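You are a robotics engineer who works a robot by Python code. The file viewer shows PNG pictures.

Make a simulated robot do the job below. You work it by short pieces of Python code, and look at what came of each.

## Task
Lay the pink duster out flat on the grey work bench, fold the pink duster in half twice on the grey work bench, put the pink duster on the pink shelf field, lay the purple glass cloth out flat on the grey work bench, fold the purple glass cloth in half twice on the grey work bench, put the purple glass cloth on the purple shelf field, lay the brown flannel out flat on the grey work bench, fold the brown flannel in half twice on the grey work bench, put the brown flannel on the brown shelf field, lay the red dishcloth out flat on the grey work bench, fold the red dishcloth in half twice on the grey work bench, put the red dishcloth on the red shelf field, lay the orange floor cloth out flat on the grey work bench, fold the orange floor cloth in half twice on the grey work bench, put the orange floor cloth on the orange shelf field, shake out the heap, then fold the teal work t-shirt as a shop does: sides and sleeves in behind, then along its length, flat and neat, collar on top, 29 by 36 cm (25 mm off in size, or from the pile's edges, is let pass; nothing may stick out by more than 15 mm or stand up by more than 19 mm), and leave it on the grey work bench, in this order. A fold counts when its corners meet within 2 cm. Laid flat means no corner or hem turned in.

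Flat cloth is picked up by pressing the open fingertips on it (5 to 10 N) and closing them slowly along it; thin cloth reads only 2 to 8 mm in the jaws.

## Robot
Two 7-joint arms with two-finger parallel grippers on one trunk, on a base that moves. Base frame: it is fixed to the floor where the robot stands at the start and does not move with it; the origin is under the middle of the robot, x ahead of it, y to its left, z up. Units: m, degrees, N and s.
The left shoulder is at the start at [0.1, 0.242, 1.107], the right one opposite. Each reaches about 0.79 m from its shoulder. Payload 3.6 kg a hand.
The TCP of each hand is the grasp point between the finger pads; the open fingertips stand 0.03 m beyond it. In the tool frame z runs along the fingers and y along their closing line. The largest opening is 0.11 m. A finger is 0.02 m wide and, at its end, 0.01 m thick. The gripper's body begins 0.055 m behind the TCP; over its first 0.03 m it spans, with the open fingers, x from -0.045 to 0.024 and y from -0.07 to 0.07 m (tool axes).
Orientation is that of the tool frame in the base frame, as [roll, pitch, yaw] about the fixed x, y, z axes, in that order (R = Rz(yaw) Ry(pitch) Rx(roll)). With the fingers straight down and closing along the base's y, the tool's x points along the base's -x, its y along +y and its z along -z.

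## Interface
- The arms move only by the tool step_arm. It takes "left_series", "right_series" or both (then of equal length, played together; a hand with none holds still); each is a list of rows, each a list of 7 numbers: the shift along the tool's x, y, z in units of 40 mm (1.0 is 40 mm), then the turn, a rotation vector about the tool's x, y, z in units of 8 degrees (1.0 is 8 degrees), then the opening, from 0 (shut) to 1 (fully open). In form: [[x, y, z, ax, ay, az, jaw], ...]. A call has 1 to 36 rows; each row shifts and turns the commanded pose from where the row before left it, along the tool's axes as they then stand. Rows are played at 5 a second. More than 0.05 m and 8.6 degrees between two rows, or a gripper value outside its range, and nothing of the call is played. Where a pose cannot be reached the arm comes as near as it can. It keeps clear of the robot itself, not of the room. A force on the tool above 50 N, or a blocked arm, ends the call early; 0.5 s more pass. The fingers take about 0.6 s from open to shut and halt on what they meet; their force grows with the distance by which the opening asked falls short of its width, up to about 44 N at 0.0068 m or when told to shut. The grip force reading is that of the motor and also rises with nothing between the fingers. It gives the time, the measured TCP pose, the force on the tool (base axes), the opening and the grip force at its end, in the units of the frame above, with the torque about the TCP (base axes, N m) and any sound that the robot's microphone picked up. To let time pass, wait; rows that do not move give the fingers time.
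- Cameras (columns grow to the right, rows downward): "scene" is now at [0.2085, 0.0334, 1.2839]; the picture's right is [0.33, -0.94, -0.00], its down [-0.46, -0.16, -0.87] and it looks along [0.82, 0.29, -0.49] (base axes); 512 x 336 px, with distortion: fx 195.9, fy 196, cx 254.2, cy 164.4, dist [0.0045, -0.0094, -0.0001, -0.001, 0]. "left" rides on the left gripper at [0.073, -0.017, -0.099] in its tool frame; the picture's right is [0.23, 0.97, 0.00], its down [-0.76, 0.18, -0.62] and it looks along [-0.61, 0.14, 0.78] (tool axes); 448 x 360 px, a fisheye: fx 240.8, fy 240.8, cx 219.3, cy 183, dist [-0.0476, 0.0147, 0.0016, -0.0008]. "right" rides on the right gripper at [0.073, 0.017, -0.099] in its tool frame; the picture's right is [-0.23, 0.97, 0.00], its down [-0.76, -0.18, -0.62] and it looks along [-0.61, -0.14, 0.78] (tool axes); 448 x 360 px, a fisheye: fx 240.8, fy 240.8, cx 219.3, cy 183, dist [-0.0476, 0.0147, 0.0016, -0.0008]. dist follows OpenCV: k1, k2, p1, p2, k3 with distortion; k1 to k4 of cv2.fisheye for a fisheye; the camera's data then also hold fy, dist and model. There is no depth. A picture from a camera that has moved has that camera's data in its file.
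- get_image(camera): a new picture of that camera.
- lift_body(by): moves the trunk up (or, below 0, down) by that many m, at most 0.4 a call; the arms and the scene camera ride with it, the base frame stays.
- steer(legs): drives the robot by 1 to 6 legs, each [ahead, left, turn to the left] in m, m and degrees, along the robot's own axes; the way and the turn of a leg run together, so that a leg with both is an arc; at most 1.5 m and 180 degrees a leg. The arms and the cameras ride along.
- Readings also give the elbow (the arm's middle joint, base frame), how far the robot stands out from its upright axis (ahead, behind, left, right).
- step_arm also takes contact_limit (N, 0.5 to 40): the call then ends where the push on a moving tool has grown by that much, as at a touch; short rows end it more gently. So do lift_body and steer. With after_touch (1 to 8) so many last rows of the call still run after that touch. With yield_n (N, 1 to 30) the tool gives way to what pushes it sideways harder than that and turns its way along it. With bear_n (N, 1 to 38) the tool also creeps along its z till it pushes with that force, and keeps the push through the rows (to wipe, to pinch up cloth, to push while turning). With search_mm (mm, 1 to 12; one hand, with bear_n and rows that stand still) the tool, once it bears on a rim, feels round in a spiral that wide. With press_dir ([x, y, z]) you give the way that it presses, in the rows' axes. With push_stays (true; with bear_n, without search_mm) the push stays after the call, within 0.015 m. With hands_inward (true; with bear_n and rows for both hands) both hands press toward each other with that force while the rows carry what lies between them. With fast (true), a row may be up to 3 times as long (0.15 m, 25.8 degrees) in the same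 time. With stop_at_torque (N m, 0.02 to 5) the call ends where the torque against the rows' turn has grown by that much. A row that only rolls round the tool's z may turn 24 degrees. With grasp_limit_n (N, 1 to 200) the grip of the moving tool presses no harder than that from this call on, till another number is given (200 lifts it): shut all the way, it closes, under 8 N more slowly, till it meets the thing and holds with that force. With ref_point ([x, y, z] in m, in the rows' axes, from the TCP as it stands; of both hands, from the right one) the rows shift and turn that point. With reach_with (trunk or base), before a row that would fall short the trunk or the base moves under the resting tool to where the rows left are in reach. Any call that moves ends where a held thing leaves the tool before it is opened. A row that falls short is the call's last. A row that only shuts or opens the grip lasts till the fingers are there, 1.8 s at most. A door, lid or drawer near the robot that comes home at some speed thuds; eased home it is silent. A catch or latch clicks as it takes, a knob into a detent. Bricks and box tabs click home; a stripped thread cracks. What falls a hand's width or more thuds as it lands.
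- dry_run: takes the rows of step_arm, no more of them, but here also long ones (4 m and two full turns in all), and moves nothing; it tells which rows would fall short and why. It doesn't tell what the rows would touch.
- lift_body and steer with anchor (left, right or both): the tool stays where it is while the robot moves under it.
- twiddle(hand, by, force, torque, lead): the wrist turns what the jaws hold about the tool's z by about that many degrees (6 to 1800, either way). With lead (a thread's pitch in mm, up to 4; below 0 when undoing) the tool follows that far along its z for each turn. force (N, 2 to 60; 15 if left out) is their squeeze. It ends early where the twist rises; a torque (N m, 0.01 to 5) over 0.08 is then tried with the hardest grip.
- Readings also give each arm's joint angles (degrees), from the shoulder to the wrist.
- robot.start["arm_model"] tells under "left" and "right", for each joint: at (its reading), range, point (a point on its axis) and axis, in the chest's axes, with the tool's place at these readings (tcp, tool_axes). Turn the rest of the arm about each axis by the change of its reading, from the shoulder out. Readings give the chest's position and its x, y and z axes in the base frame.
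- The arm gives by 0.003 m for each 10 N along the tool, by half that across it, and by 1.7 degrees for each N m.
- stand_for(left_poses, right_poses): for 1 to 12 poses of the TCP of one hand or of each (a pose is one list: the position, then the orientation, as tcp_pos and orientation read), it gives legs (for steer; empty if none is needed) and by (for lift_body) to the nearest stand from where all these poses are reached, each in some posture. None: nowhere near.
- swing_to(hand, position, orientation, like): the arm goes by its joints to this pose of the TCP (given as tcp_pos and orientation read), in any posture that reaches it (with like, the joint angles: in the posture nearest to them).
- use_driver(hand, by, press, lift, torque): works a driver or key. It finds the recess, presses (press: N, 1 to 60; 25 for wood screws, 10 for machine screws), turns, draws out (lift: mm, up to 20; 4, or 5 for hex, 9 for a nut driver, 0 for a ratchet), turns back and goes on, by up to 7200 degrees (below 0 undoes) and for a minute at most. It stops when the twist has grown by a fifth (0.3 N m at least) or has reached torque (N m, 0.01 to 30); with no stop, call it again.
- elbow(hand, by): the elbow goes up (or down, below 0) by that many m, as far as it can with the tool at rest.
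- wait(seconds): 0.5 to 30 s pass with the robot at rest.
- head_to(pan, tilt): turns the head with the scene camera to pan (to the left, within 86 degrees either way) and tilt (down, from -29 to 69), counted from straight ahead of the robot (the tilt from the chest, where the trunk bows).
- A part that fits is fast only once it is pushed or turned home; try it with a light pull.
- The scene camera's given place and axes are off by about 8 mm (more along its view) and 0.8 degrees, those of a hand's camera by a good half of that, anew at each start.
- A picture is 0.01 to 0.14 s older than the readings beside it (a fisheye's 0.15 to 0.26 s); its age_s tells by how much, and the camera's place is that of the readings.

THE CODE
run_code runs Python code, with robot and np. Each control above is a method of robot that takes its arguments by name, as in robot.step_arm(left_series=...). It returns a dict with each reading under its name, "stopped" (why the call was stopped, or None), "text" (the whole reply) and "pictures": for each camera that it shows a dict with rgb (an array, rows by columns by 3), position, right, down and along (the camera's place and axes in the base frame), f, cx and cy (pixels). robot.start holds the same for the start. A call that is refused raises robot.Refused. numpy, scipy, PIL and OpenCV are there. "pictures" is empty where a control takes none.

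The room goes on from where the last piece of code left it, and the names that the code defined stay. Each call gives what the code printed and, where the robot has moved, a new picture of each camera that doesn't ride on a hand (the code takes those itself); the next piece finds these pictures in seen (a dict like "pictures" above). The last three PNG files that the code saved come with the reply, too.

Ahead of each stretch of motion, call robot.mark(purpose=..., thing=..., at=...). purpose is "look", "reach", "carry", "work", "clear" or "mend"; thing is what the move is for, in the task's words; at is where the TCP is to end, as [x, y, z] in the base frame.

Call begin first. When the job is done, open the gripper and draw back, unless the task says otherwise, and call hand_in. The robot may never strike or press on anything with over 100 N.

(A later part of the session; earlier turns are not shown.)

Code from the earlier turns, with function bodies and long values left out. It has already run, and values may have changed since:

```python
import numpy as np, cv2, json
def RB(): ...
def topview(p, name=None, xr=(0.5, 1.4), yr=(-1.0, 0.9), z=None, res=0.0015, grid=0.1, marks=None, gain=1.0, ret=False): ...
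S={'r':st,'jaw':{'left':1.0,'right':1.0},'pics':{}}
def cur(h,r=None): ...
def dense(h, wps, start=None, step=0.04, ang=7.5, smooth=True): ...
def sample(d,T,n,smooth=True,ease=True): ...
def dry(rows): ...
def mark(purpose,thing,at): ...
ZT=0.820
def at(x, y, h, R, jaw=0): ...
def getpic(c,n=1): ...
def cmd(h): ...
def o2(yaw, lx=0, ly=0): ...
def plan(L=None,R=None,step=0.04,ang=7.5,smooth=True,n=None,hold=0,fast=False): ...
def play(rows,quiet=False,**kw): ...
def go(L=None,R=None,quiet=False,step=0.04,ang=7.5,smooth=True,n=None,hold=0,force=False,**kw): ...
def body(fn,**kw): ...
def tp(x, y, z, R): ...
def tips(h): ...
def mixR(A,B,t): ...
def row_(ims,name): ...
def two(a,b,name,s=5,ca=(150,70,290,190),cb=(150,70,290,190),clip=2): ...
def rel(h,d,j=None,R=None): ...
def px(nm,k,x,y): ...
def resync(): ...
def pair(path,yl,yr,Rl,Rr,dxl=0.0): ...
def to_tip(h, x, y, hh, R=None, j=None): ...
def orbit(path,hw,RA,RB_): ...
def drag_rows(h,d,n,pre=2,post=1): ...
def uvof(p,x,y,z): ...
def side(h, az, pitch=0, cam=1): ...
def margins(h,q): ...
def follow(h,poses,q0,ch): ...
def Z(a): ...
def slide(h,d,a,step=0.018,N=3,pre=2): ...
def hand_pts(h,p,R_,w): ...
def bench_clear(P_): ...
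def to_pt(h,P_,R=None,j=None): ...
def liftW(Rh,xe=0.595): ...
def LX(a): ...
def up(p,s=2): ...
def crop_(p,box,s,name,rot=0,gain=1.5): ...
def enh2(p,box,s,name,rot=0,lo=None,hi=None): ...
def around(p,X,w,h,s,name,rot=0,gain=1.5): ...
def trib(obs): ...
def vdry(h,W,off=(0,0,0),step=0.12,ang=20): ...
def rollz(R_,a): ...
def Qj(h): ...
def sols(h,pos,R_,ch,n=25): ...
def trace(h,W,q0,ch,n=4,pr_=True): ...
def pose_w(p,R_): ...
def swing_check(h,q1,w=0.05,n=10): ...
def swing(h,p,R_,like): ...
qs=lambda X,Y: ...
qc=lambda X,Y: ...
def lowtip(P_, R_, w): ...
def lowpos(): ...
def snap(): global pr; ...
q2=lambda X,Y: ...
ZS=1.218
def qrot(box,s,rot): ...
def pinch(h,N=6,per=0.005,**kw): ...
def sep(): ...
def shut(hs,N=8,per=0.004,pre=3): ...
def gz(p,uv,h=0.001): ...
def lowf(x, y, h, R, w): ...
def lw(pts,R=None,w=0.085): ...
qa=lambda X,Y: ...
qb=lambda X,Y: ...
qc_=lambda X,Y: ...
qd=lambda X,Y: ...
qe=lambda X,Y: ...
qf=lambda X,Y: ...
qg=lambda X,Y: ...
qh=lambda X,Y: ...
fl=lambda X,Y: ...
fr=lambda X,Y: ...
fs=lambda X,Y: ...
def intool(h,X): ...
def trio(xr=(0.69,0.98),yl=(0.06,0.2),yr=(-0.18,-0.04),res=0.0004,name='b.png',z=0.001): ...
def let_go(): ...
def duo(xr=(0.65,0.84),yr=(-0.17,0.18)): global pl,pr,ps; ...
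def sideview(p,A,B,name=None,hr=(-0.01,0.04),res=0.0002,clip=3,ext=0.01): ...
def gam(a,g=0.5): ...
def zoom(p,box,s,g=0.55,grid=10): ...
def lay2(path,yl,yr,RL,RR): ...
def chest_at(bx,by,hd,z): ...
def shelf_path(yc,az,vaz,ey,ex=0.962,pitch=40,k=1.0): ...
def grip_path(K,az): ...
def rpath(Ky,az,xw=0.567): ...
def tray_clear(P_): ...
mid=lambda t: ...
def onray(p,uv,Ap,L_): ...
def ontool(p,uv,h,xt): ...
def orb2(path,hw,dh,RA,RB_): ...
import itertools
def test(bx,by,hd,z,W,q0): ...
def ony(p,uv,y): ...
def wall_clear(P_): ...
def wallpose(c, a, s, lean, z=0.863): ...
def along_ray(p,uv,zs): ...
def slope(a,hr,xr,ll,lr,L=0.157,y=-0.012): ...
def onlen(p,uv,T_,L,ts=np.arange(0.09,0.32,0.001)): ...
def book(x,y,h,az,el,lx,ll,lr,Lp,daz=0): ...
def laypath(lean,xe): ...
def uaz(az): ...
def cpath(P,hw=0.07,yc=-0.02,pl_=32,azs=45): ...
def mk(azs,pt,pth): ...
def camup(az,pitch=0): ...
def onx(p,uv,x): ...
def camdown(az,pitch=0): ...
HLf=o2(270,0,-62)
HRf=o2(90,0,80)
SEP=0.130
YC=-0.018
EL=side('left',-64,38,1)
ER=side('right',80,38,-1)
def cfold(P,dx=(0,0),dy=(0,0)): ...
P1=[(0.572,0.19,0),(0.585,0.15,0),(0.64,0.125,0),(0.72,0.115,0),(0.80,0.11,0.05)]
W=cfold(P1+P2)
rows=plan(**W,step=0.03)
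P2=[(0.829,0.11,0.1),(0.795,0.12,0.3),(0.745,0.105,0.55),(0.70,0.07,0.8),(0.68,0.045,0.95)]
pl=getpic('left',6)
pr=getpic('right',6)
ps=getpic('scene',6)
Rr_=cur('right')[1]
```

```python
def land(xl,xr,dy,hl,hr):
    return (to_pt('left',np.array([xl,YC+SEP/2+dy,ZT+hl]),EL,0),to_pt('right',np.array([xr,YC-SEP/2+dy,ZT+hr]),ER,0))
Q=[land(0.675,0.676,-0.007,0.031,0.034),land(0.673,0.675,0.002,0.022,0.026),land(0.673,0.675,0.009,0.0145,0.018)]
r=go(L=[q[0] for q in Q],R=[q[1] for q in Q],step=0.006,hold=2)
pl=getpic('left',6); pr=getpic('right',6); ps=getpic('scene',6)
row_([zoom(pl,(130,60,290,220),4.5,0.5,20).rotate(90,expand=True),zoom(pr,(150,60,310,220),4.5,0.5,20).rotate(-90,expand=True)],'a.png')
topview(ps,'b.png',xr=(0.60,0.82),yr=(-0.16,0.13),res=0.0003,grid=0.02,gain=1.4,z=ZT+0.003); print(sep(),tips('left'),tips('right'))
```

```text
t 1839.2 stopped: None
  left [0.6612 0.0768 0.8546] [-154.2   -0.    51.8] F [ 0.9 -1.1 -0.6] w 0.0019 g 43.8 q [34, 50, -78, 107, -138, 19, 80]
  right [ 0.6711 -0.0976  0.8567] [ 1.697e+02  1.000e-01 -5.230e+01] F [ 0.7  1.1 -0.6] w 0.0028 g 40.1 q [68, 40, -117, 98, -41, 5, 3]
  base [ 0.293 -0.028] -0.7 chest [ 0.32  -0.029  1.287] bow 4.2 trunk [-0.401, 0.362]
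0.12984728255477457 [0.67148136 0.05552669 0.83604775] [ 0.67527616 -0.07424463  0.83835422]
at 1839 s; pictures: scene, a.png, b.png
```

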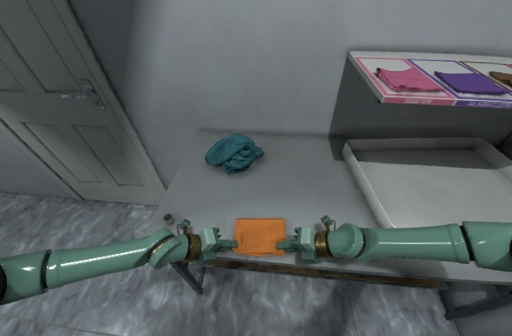

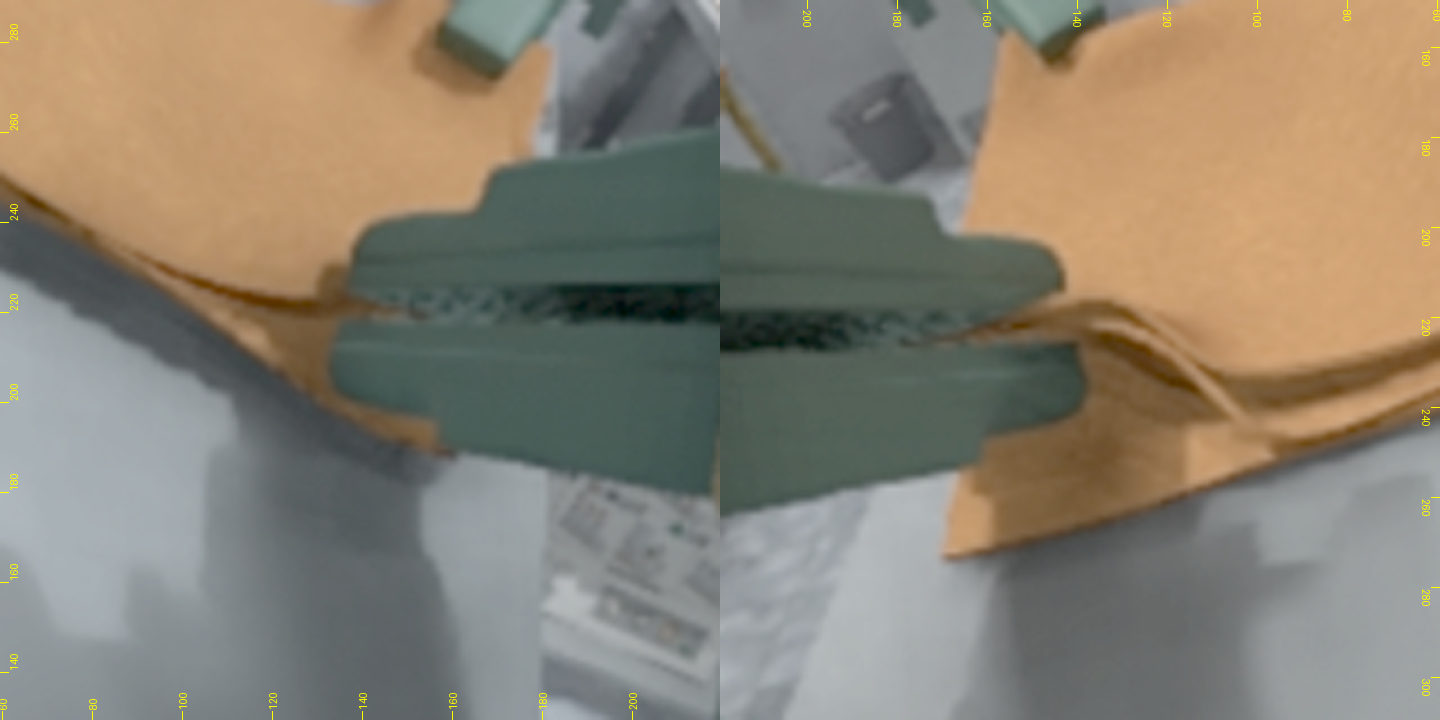

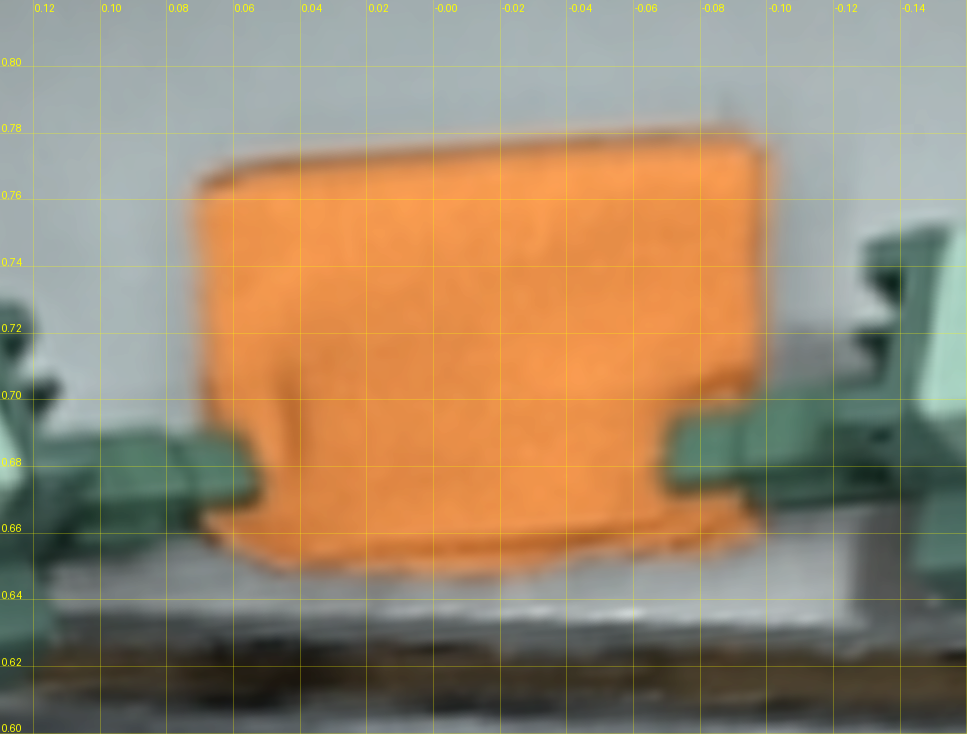

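```python
print('O1',gz(pr,(273,170),0.003),'held',tips('right')+cur('right')[1]@np.array([-0.012,0,-0.022]))
mark('clear','orange floor cloth',cur('right')[0]+[0,-0.04,0.02])
jo=0.007/0.11; up_l=EL[:,1]*np.sign(EL[2,1]); up_r=ER[:,1]*np.sign(ER[2,1])
go(L=[rel('left',0.0015*up_l+[0.001,0.0,-0.002],jo)],R=[rel('right',0.001*up_r+[0.0,0.001,-0.002],jo)],hold=1,quiet=True)
ul=uaz(-64); ur=uaz(80)
go(L=[rel('left',-0.016*ul+[0,0,0.002]),rel('left',-0.035*ul+[0,0,0.012]),rel('left',-0.045*ul+[0,0,0.03],0.1)],R=[rel('right',-0.016*ur+[0,0,0.003]),rel('right',-0.035*ur+[0,0,0.008]),rel('right',-0.05*ur+[-0.01,0,0.02],0.2)],step=0.01,hold=3)
pl=getpic('left',8); pr=getpic('right',10); ps=getpic('scene',8)
row_([zoom(pl,(150,50,310,210),4.5,0.5,20).rotate(90,expand=True),zoom(pr,(150,50,310,210),4.5,0.5,20).rotate(-90,expand=True)],'a.png')
topview(ps,'b.png',xr=(0.60,0.82),yr=(-0.16,0.13),res=0.0003,grid=0.02,gain=1.4,z=ZT+0.003); print(tips('left'),tips('right'))
```

```text
O1 [[ 0.66085597 -0.09968798  0.823     ]] held [ 0.66038026 -0.08922961  0.85182874]
t 1842.6 stopped: None
  left [0.6424 0.1153 0.884 ] [-1.54e+02  1.00e-01  5.17e+01] F [ 0.5 -0.5  0. ] w 0.0105 g 0.0 q [36, 60, -80, 115, -136, 17, 81]
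  right [ 0.6534 -0.1464  0.8765] [ 1.699e+02  1.000e-01 -5.210e+01] F [-0.1 -0.4 -0.3] w 0.0224 g 0.1 q [69, 50, -117, 105, -43, 8, 0]
  base [ 0.293 -0.028] -0.7 chest [ 0.319 -0.03   1.288] bow 4.2 trunk [-0.401, 0.362]
[0.65273121 0.09414712 0.86540666] [ 0.65754456 -0.12309978  0.85807147]
at 1843 s; pictures: scene, a.png, b.png
```

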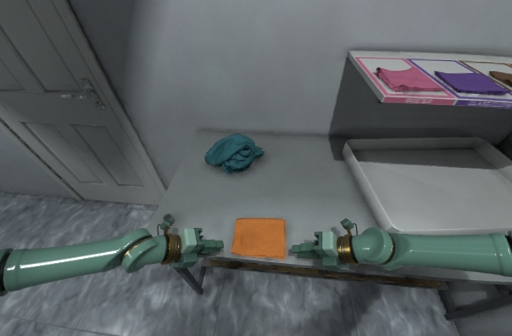

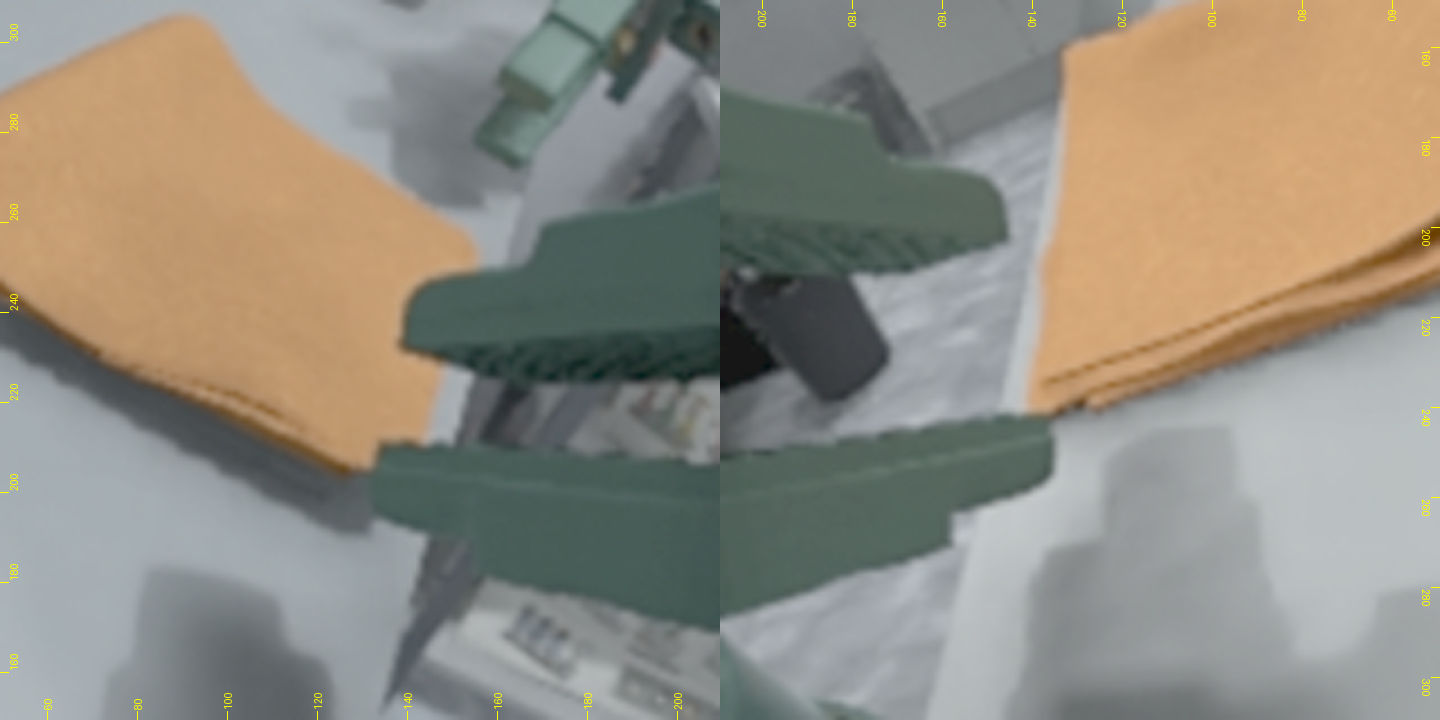

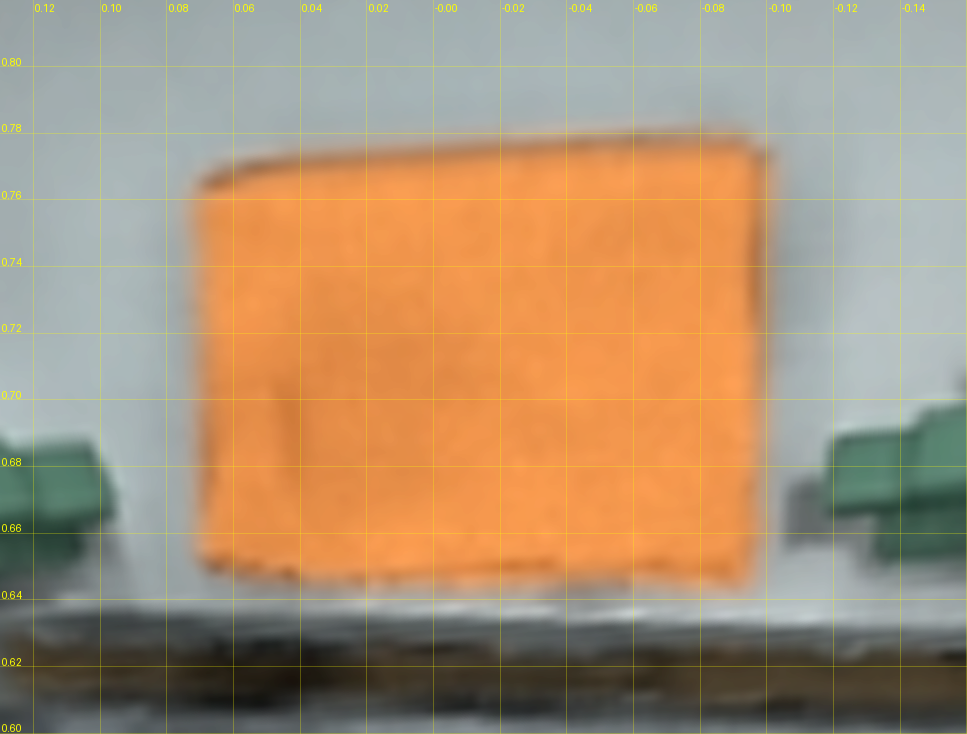

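```python
zoom(pr,(215,100,260,155),20,0.6,5).rotate(-90,expand=True).save('a.png')
zoom(pr,(130,0,260,160),7,0.5,10).rotate(-90,expand=True).save('b.png')
C={'I2':gz(pr,(235.3,137.5),0.007)[0],'O2':gz(pr,(242,141),0.005)[0],'O1':gz(pr,(240.7,127.5),0.003)[0]}
C['I1est']=C['O1']+[-0.007,0.016,-0.002]
print({k:v.round(4) for k,v in C.items()}); print({a_+'-'+b_:round(float(np.linalg.norm(C[a_]-C[b_])),4) for a_,b_ in itertools.combinations(C,2)})
```

```text
{'I2': array([ 0.6524, -0.0966,  0.827 ]), 'O2': array([ 0.6489, -0.101 ,  0.825 ]), 'O1': array([ 0.6596, -0.1021,  0.823 ]), 'I1est': array([ 0.6526, -0.0861,  0.821 ])}
{'I2-O2': 0.006, 'I2-O1': 0.0099, 'I2-I1est': 0.012, 'O2-O1': 0.011, 'O2-I1est': 0.0158, 'O1-I1est': 0.0176}
at 1843 s; pictures: a.png, b.png
```

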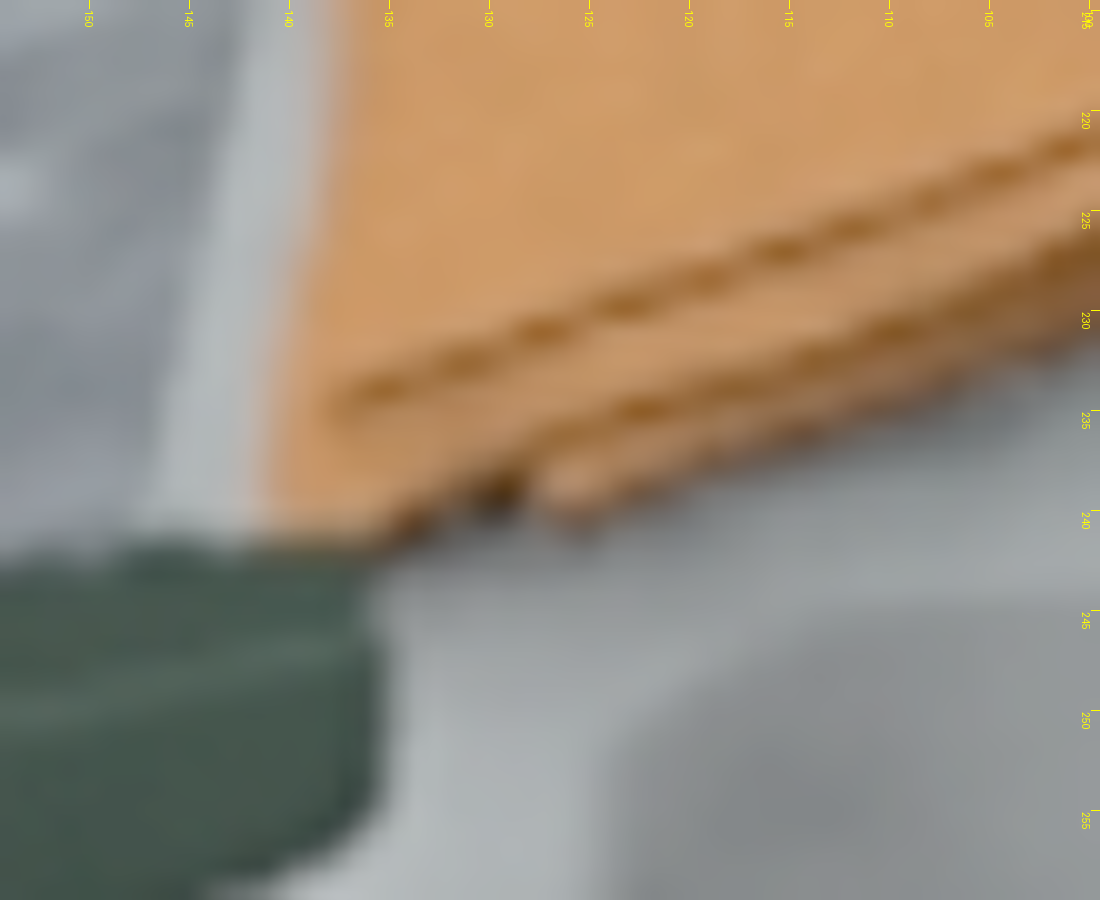

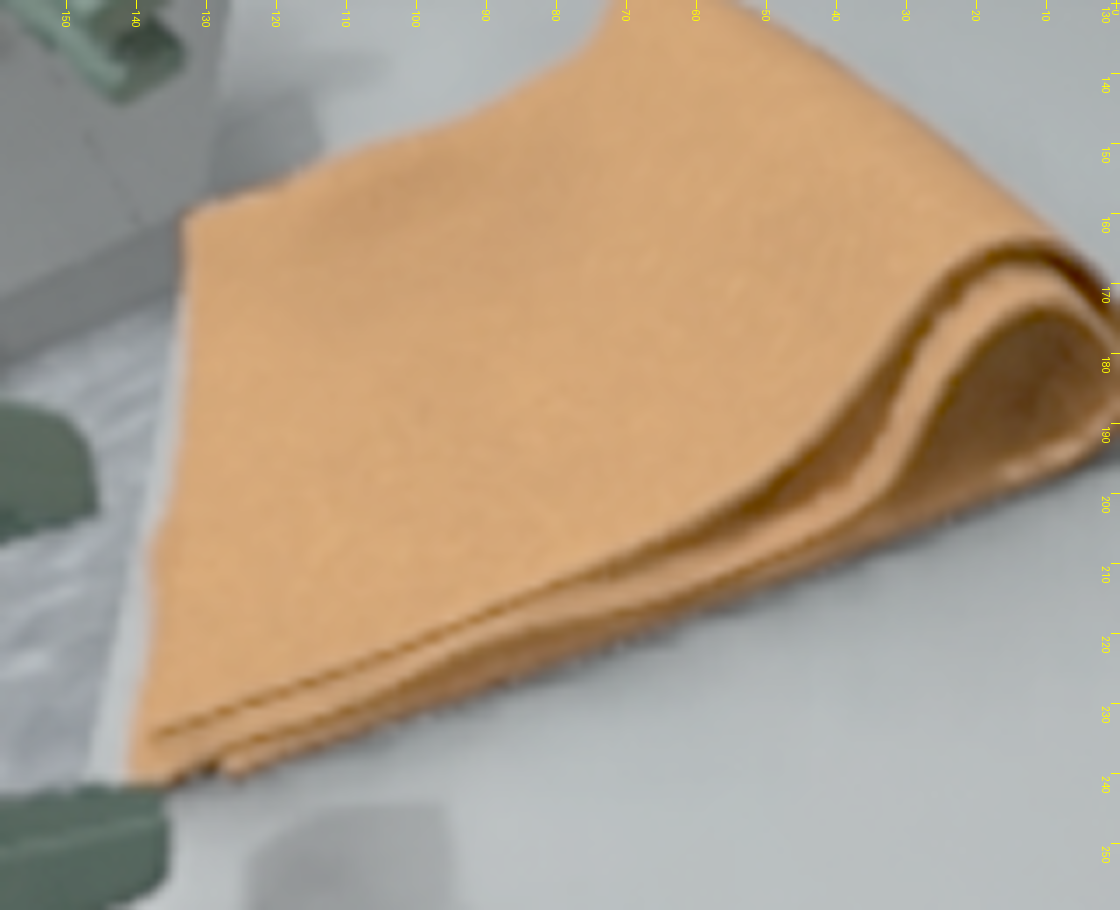

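```python
RL=o2(184); jl=0.09/0.11; Rs=side('right',45,25,-1)
m=mixR(cmd('left')[1],RL,0.5)
Lw=[(tp(0.70,0.06,0.90,m),m,0.5),(at(0.744,-0.005,0.05,RL,jl),RL,jl),(at(0.748,-0.014,0.034,RL,jl),RL,jl)]
Rm=mixR(cmd('right')[1],Rs,0.5)
Rw=[(tp(0.615,-0.125,0.865,Rm),Rm,0.4),(tp(0.575,-0.10,0.84,Rs),Rs,0.6),(tp(0.565,-0.09,0.815,Rs),Rs,0.072/0.11)]
D=dense('right',Rw,start=cmd('right'),step=0.02,ang=5)
print([round(float(bench_clear(hand_pts('right',p,R_,jj*0.11))[0]),3) for p,R_,jj in sample(D,D[0],10,False)])
mark('work','orange floor cloth',at(0.757,-0.014,0.005,RL,jl))
go(L=Lw,R=Rw,step=0.035,quiet=True)
pr0=getpic('right',4)
go(L=[to_tip('left',0.757,-0.014,0.008)],step=0.008,quiet=True)
r=play({'left':[[0,0,0,0,0,0,jl]]*8},bear_n=7)
pl=getpic('left',6); pr=getpic('right',8); ps=getpic('scene',6)
row_([zoom(pr0,(130,20,250,160),5,0.5,20).rotate(-90,expand=True),zoom(pr,(130,20,250,160),5,0.5,20).rotate(-90,expand=True)],'a.png')
topview(ps,'b.png',xr=(0.60,0.82),yr=(-0.16,0.13),res=0.0003,grid=0.02,gain=1.4,z=ZT+0.003); print(tips('left'),tips('right'))
```

```text
[0.021, 0.021, 0.02, 0.023, 0.029, 0.04, 0.052, 0.063, 0.061, 0.059]
t 1847.8 stopped: None
  left [ 0.7545 -0.0142  0.8631] [-176.2   -0.2    0.5] F [-0.6  0.4  7.8] w 0.0893 g 0.1 q [72, 8, -101, 70, -131, 82, 48]
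  right [ 0.5461 -0.1123  0.8278] [135.    0.3 -65. ] F [-0.7  0.2 -0.5] w 0.0721 g 0.0 q [23, 47, -97, 111, -56, -44, 24]
  base [ 0.293 -0.028] -0.7 chest [ 0.319 -0.03   1.287] bow 4.2 trunk [-0.401, 0.362]
[ 0.75463884 -0.01445906  0.83310133] [ 0.5652979  -0.09306668  0.81512163]
at 1848 s; pictures: scene, a.png, b.png
```

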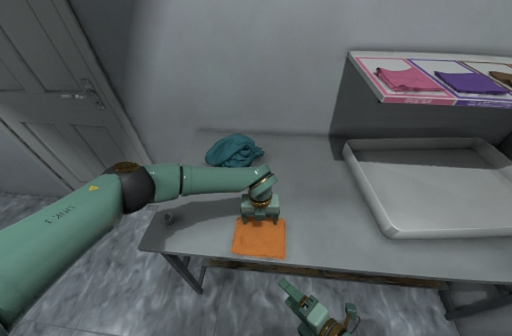

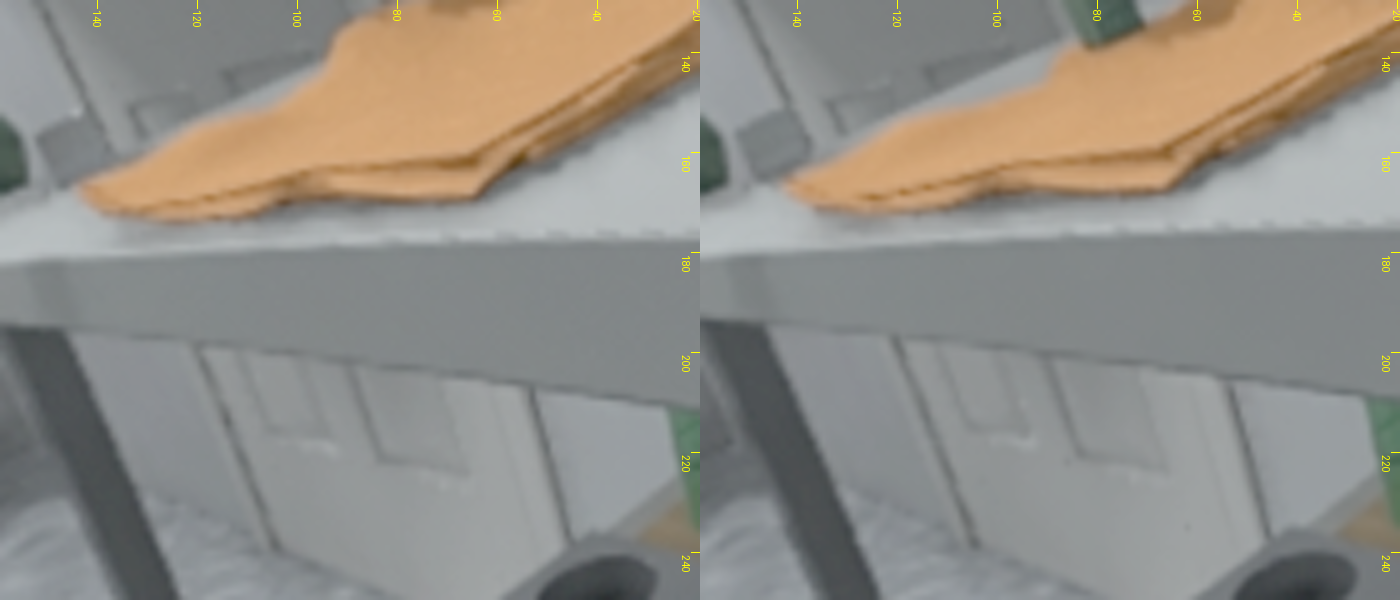

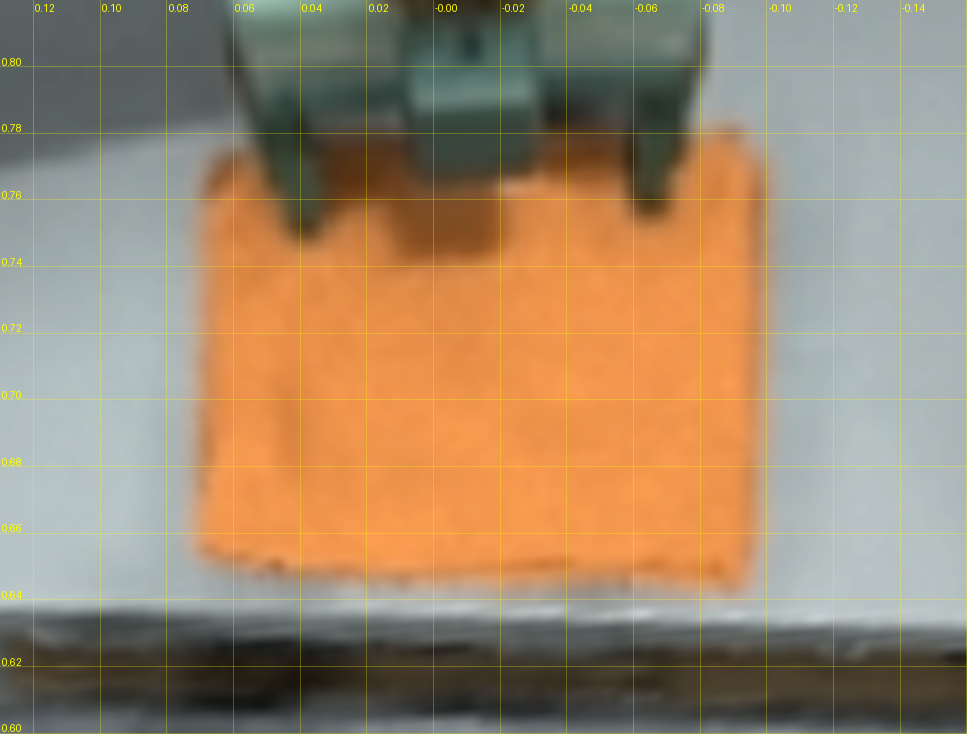

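```python
print(uvof(pr,0.77,-0.10,0.83),uvof(pl,0.77,-0.10,0.83))
zoom(pr,(70,0,170,60),12,0.55,10).rotate(-90,expand=True).save('a.png')
zoom(pl,(80,80,380,240),4,0.55,20).save('b.png')
```

```text
[117.7905863  -9.558335 ] [342.48334506 161.64802799]
at 1848 s; pictures: a.png, b.png
```

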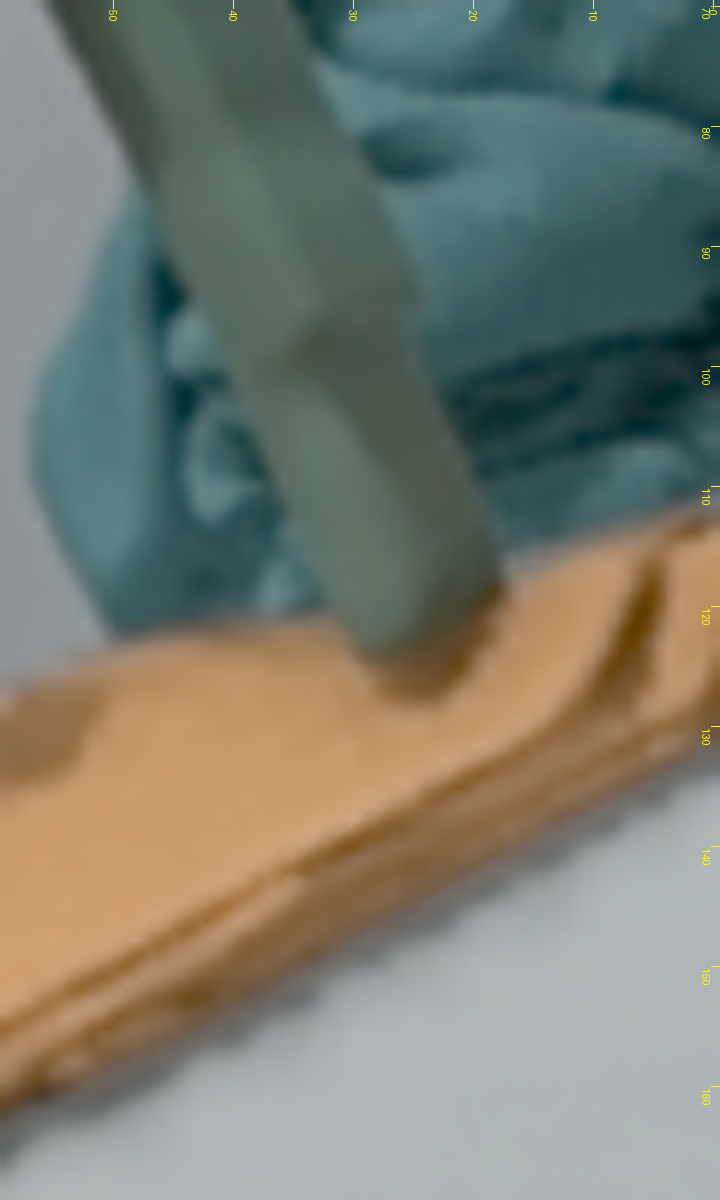

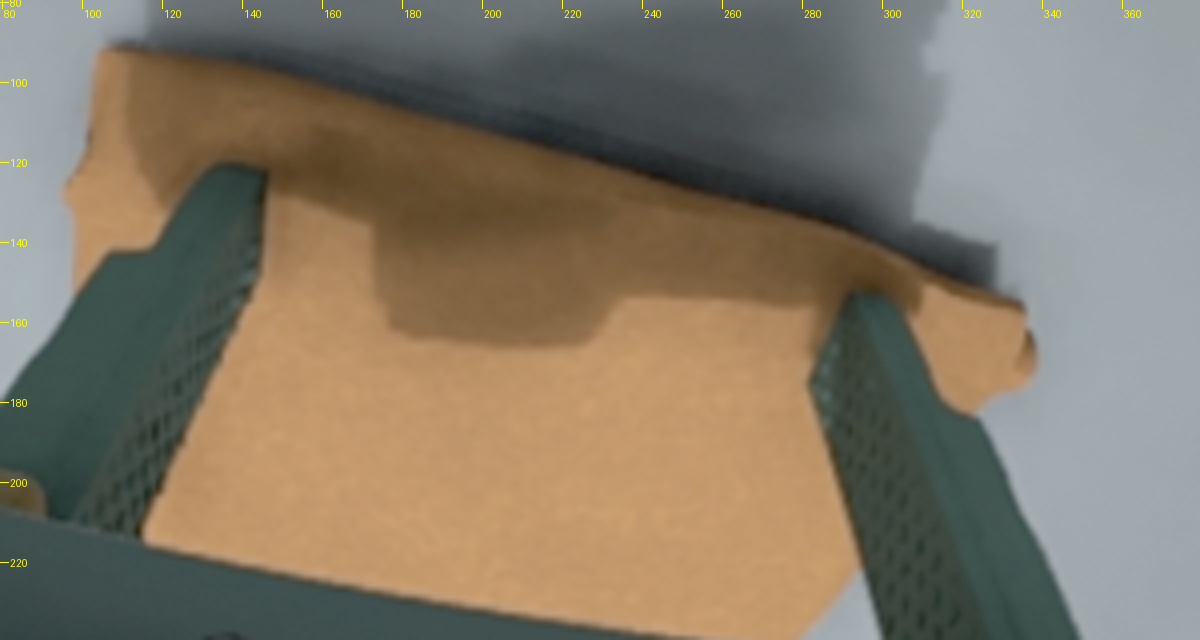

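```python
S['cmd'].pop('left',None)
jl=0.06/0.11; RL=o2(200)
mark('reach','orange floor cloth',at(0.712,-0.016,0.008,RL,jl))
go(L=[rel('left',(0,0,0.018)),(at(0.73,-0.016,0.045,o2(192),0.65),o2(192),0.65),(at(0.712,-0.016,0.032,RL,jl),RL,jl)],step=0.012,hold=4)
pl=getpic('left',6); pr=getpic('right',8); ps=getpic('scene',6)
zoom(pr,(80,0,190,160),7,0.55,10).rotate(-90,expand=True).save('a.png'); zoom(pl,(60,30,380,240),4,0.55,20).save('c.png')
topview(ps,'b.png',xr=(0.60,0.82),yr=(-0.16,0.13),res=0.0003,grid=0.02,gain=1.4,z=ZT+0.003); print(tips('left'),tips('right'))
```

```text
t 1849.9 stopped: None
  left [ 0.7129 -0.0139  0.8803] [-159.9   -0.2   -0.7] F [ 0.1  0.1 -0.2] w 0.0598 g 0.1 q [72, 12, -100, 84, -137, 89, 72]
  right [ 0.5464 -0.1123  0.8278] [135.    0.3 -65. ] F [ 0.1  0.7 -0.1] w 0.0721 g 0.1 q [23, 47, -97, 111, -56, -44, 24]
  base [ 0.293 -0.028] -0.7 chest [ 0.319 -0.029  1.287] bow 4.2 trunk [-0.4, 0.363]
[ 0.71282669 -0.01355881  0.85030242] [ 0.56557983 -0.093044    0.81512163]
at 1850 s; pictures: scene, a.png, c.png, b.png
```

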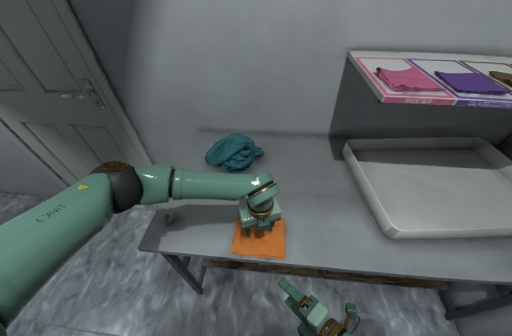

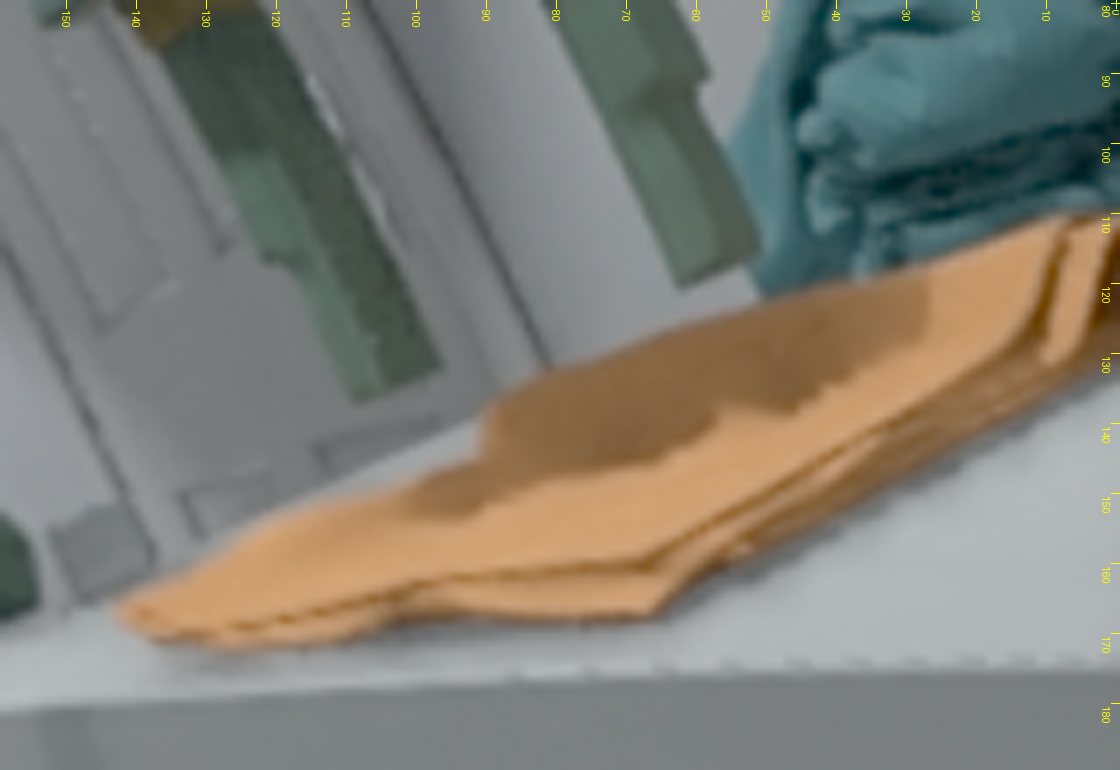

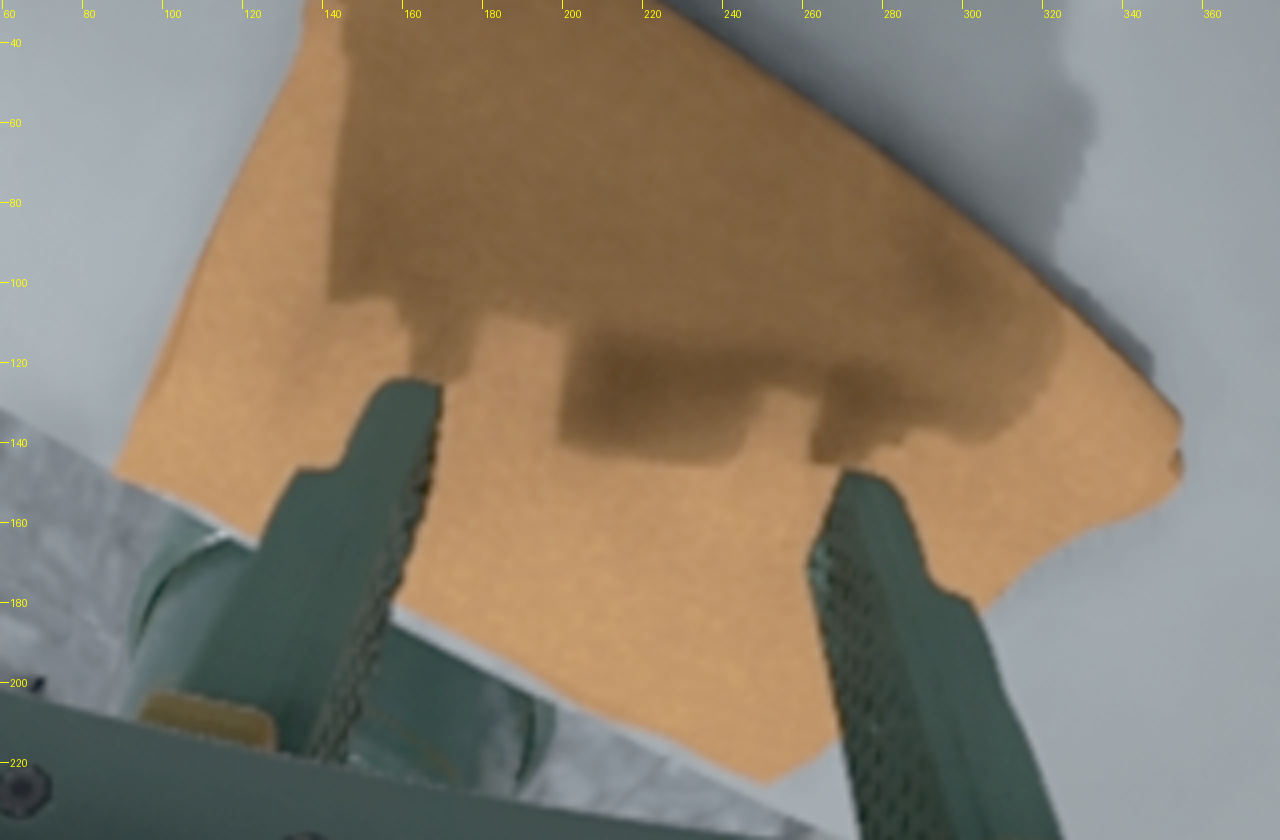

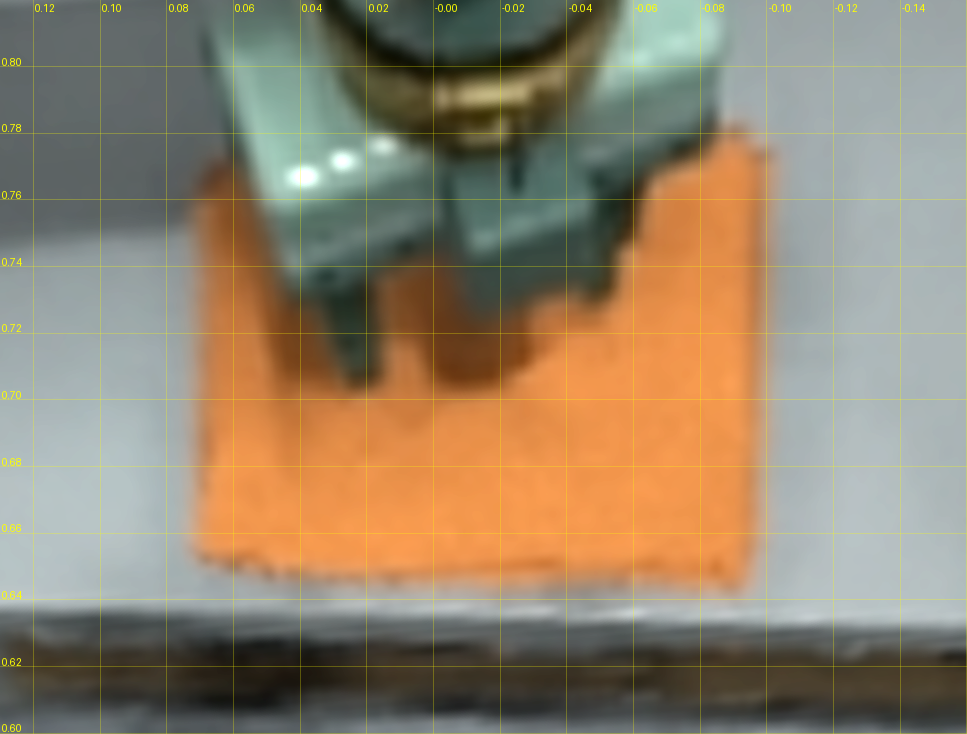

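```python
def opath(az,ex=0.95,ey=-1.030,k=1.18,vaz=-37,pitch=41):
    Rf=side('right',az,pitch,-1); E=np.array([ex,ey]); v=uaz(vaz)[:2]; Rg=side('right',az,27,-1)
    return [(tp(*(E+v*s*k),ZS+h*k,Rf),Rf,0) for s,h in[(.116,.172),(.108,.128),(.092,.099),(.063,.066),(.031,.037)]]+[(tp(*E,ZS+0.0145,Rg),Rg,0)]
q0=[100,40,-100,100,30,-50,0]
for az in(-25,-32,-38,-44):
    best=[]
    for hd in(0,10,20,28,36):
        for cz in(1.40,1.455,1.5,1.55):
            Rm=side('right',2,37,-1)
            W=[(tp(0.83,-0.6,1.40,Rm),Rm,0)]+opath(az)
            o=trace('right',W,q0,chest_at(0.385,-0.34,hd,cz),pr_=False)
            best.append((round(max(e for q,e in o[1:]),3),hd,cz,[round(e,3) for q,e in o[1:]],int(min(q[3] for q,e in o))))
    best.sort(key=lambda b:(b[0],-b[4])); print(az); [print('   ',b) for b in best[:4]]
```

```text
-25
    (np.float64(0.028), 36, 1.5, [np.float64(0.028), np.float64(0.026), np.float64(0.015), np.float64(0.0), np.float64(0.0), np.float64(0.004)], 11)
    (np.float64(0.033), 36, 1.455, [np.float64(0.033), np.float64(0.03), np.float64(0.017), np.float64(0.0), np.float64(0.0), np.float64(0.0)], 11)
    (np.float64(0.04), 36, 1.55, [np.float64(0.036), np.float64(0.04), np.float64(0.036), np.float64(0.003), np.float64(0.0), np.float64(0.01)], 10)
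    (np.float64(0.041), 36, 1.4, [np.float64(0.041), np.float64(0.04), np.float64(0.022), np.float64(0.001), np.float64(0.0), np.float64(0.0)], 11)
-32
    (np.float64(0.016), 28, 1.55, [np.float64(0.016), np.float64(0.014), np.float64(0.006), np.float64(0.0), np.float64(0.0), np.float64(0.0)], 11)
    (np.float64(0.034), 36, 1.55, [np.float64(0.034), np.float64(0.023), np.float64(0.015), np.float64(0.0), np.float64(0.0), np.float64(0.021)], 11)
    (np.float64(0.035), 36, 1.4, [np.float64(0.035), np.float64(0.031), np.float64(0.015), np.float64(0.028), np.float64(0.035), np.float64(0.0)], 9)
    (np.float64(0.041), 28, 1.4, [np.float64(0.041), np.float64(0.03), np.float64(0.011), np.float64(0.0), np.float64(0.0), np.float64(0.0)], 11)
-38
    (np.float64(0.012), 28, 1.55, [np.float64(0.012), np.float64(0.01), np.float64(0.002), np.float64(0.0), np.float64(0.0), np.float64(0.0)], 11)
    (np.float64(0.031), 36, 1.55, [np.float64(0.031), np.float64(0.014), np.float64(0.004), np.float64(0.0), np.float64(0.0), np.float64(0.0)], 11)
    (np.float64(0.04), 28, 1.4, [np.float64(0.04), np.float64(0.027), np.float64(0.008), np.float64(0.0), np.float64(0.0), np.float64(0.0)], 11)
    (np.float64(0.052), 10, 1.4, [np.float64(0.052), np.float64(0.048), np.float64(0.028), np.float64(0.0), np.float64(0.0), np.float64(0.0)], 6)
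-44
    (np.float64(0.01), 28, 1.55, [np.float64(0.01), np.float64(0.008), np.float64(0.0), np.float64(0.0), np.float64(0.0), np.float64(0.0)], 11)
    (np.float64(0.014), 36, 1.5, [np.float64(0.014), np.float64(0.011), np.float64(0.0), np.float64(0.0), np.float64(0.0), np.float64(0.0)], 11)
    (np.float64(0.029), 36, 1.55, [np.float64(0.029), np.float64(0.009), np.float64(0.001), np.float64(0.0), np.float64(0.0), np.float64(0.0)], 11)
    (np.float64(0.039), 28, 1.4, [np.float64(0.039), np.float64(0.026), np.float64(0.005), np.float64(0.0), np.float64(0.0), np.float64(0.0)], 11)
at 1850 s; pictures: none, as the robot has not moved
```

```python
go(L=[to_tip('left',0.712,-0.014,0.012)],step=0.012,quiet=True)
mark('work','orange floor cloth',at(0.682,0.015,0.008,o2(188),jl))
slide('left',(-0.030,0.029),-12,step=0.009,pre=4,N=3.5)
pr=getpic('right',10); ps=getpic('scene',6)
zoom(pr,(110,50,230,190),7,0.55,10).rotate(-90,expand=True).save('a.png')
topview(ps,'b.png',xr=(0.56,0.80),yr=(-0.13,0.14),res=0.0003,grid=0.02,gain=1.4,z=ZT+0.003); print(tips('left'),tips('right'))
```

```text
t 1852.9 stopped: None
  left [0.683  0.0136 0.854 ] [-171.8    0.2   -0.3] F [ 0.4 -0.7  2.7] w 0.0597 g 0.0 q [70, 17, -104, 91, -139, 84, 66]
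  right [ 0.5463 -0.1124  0.8277] [135.    0.3 -65. ] F [ 0.   0.4 -0.2] w 0.0721 g 0.1 q [23, 47, -97, 111, -56, -44, 24]
  base [ 0.293 -0.028] -0.7 chest [ 0.319 -0.029  1.287] bow 4.2 trunk [-0.4, 0.363]
[0.6828468  0.01373369 0.82400059] [ 0.56551502 -0.09312015  0.81502163]
at 1853 s; pictures: scene, a.png, b.png
```

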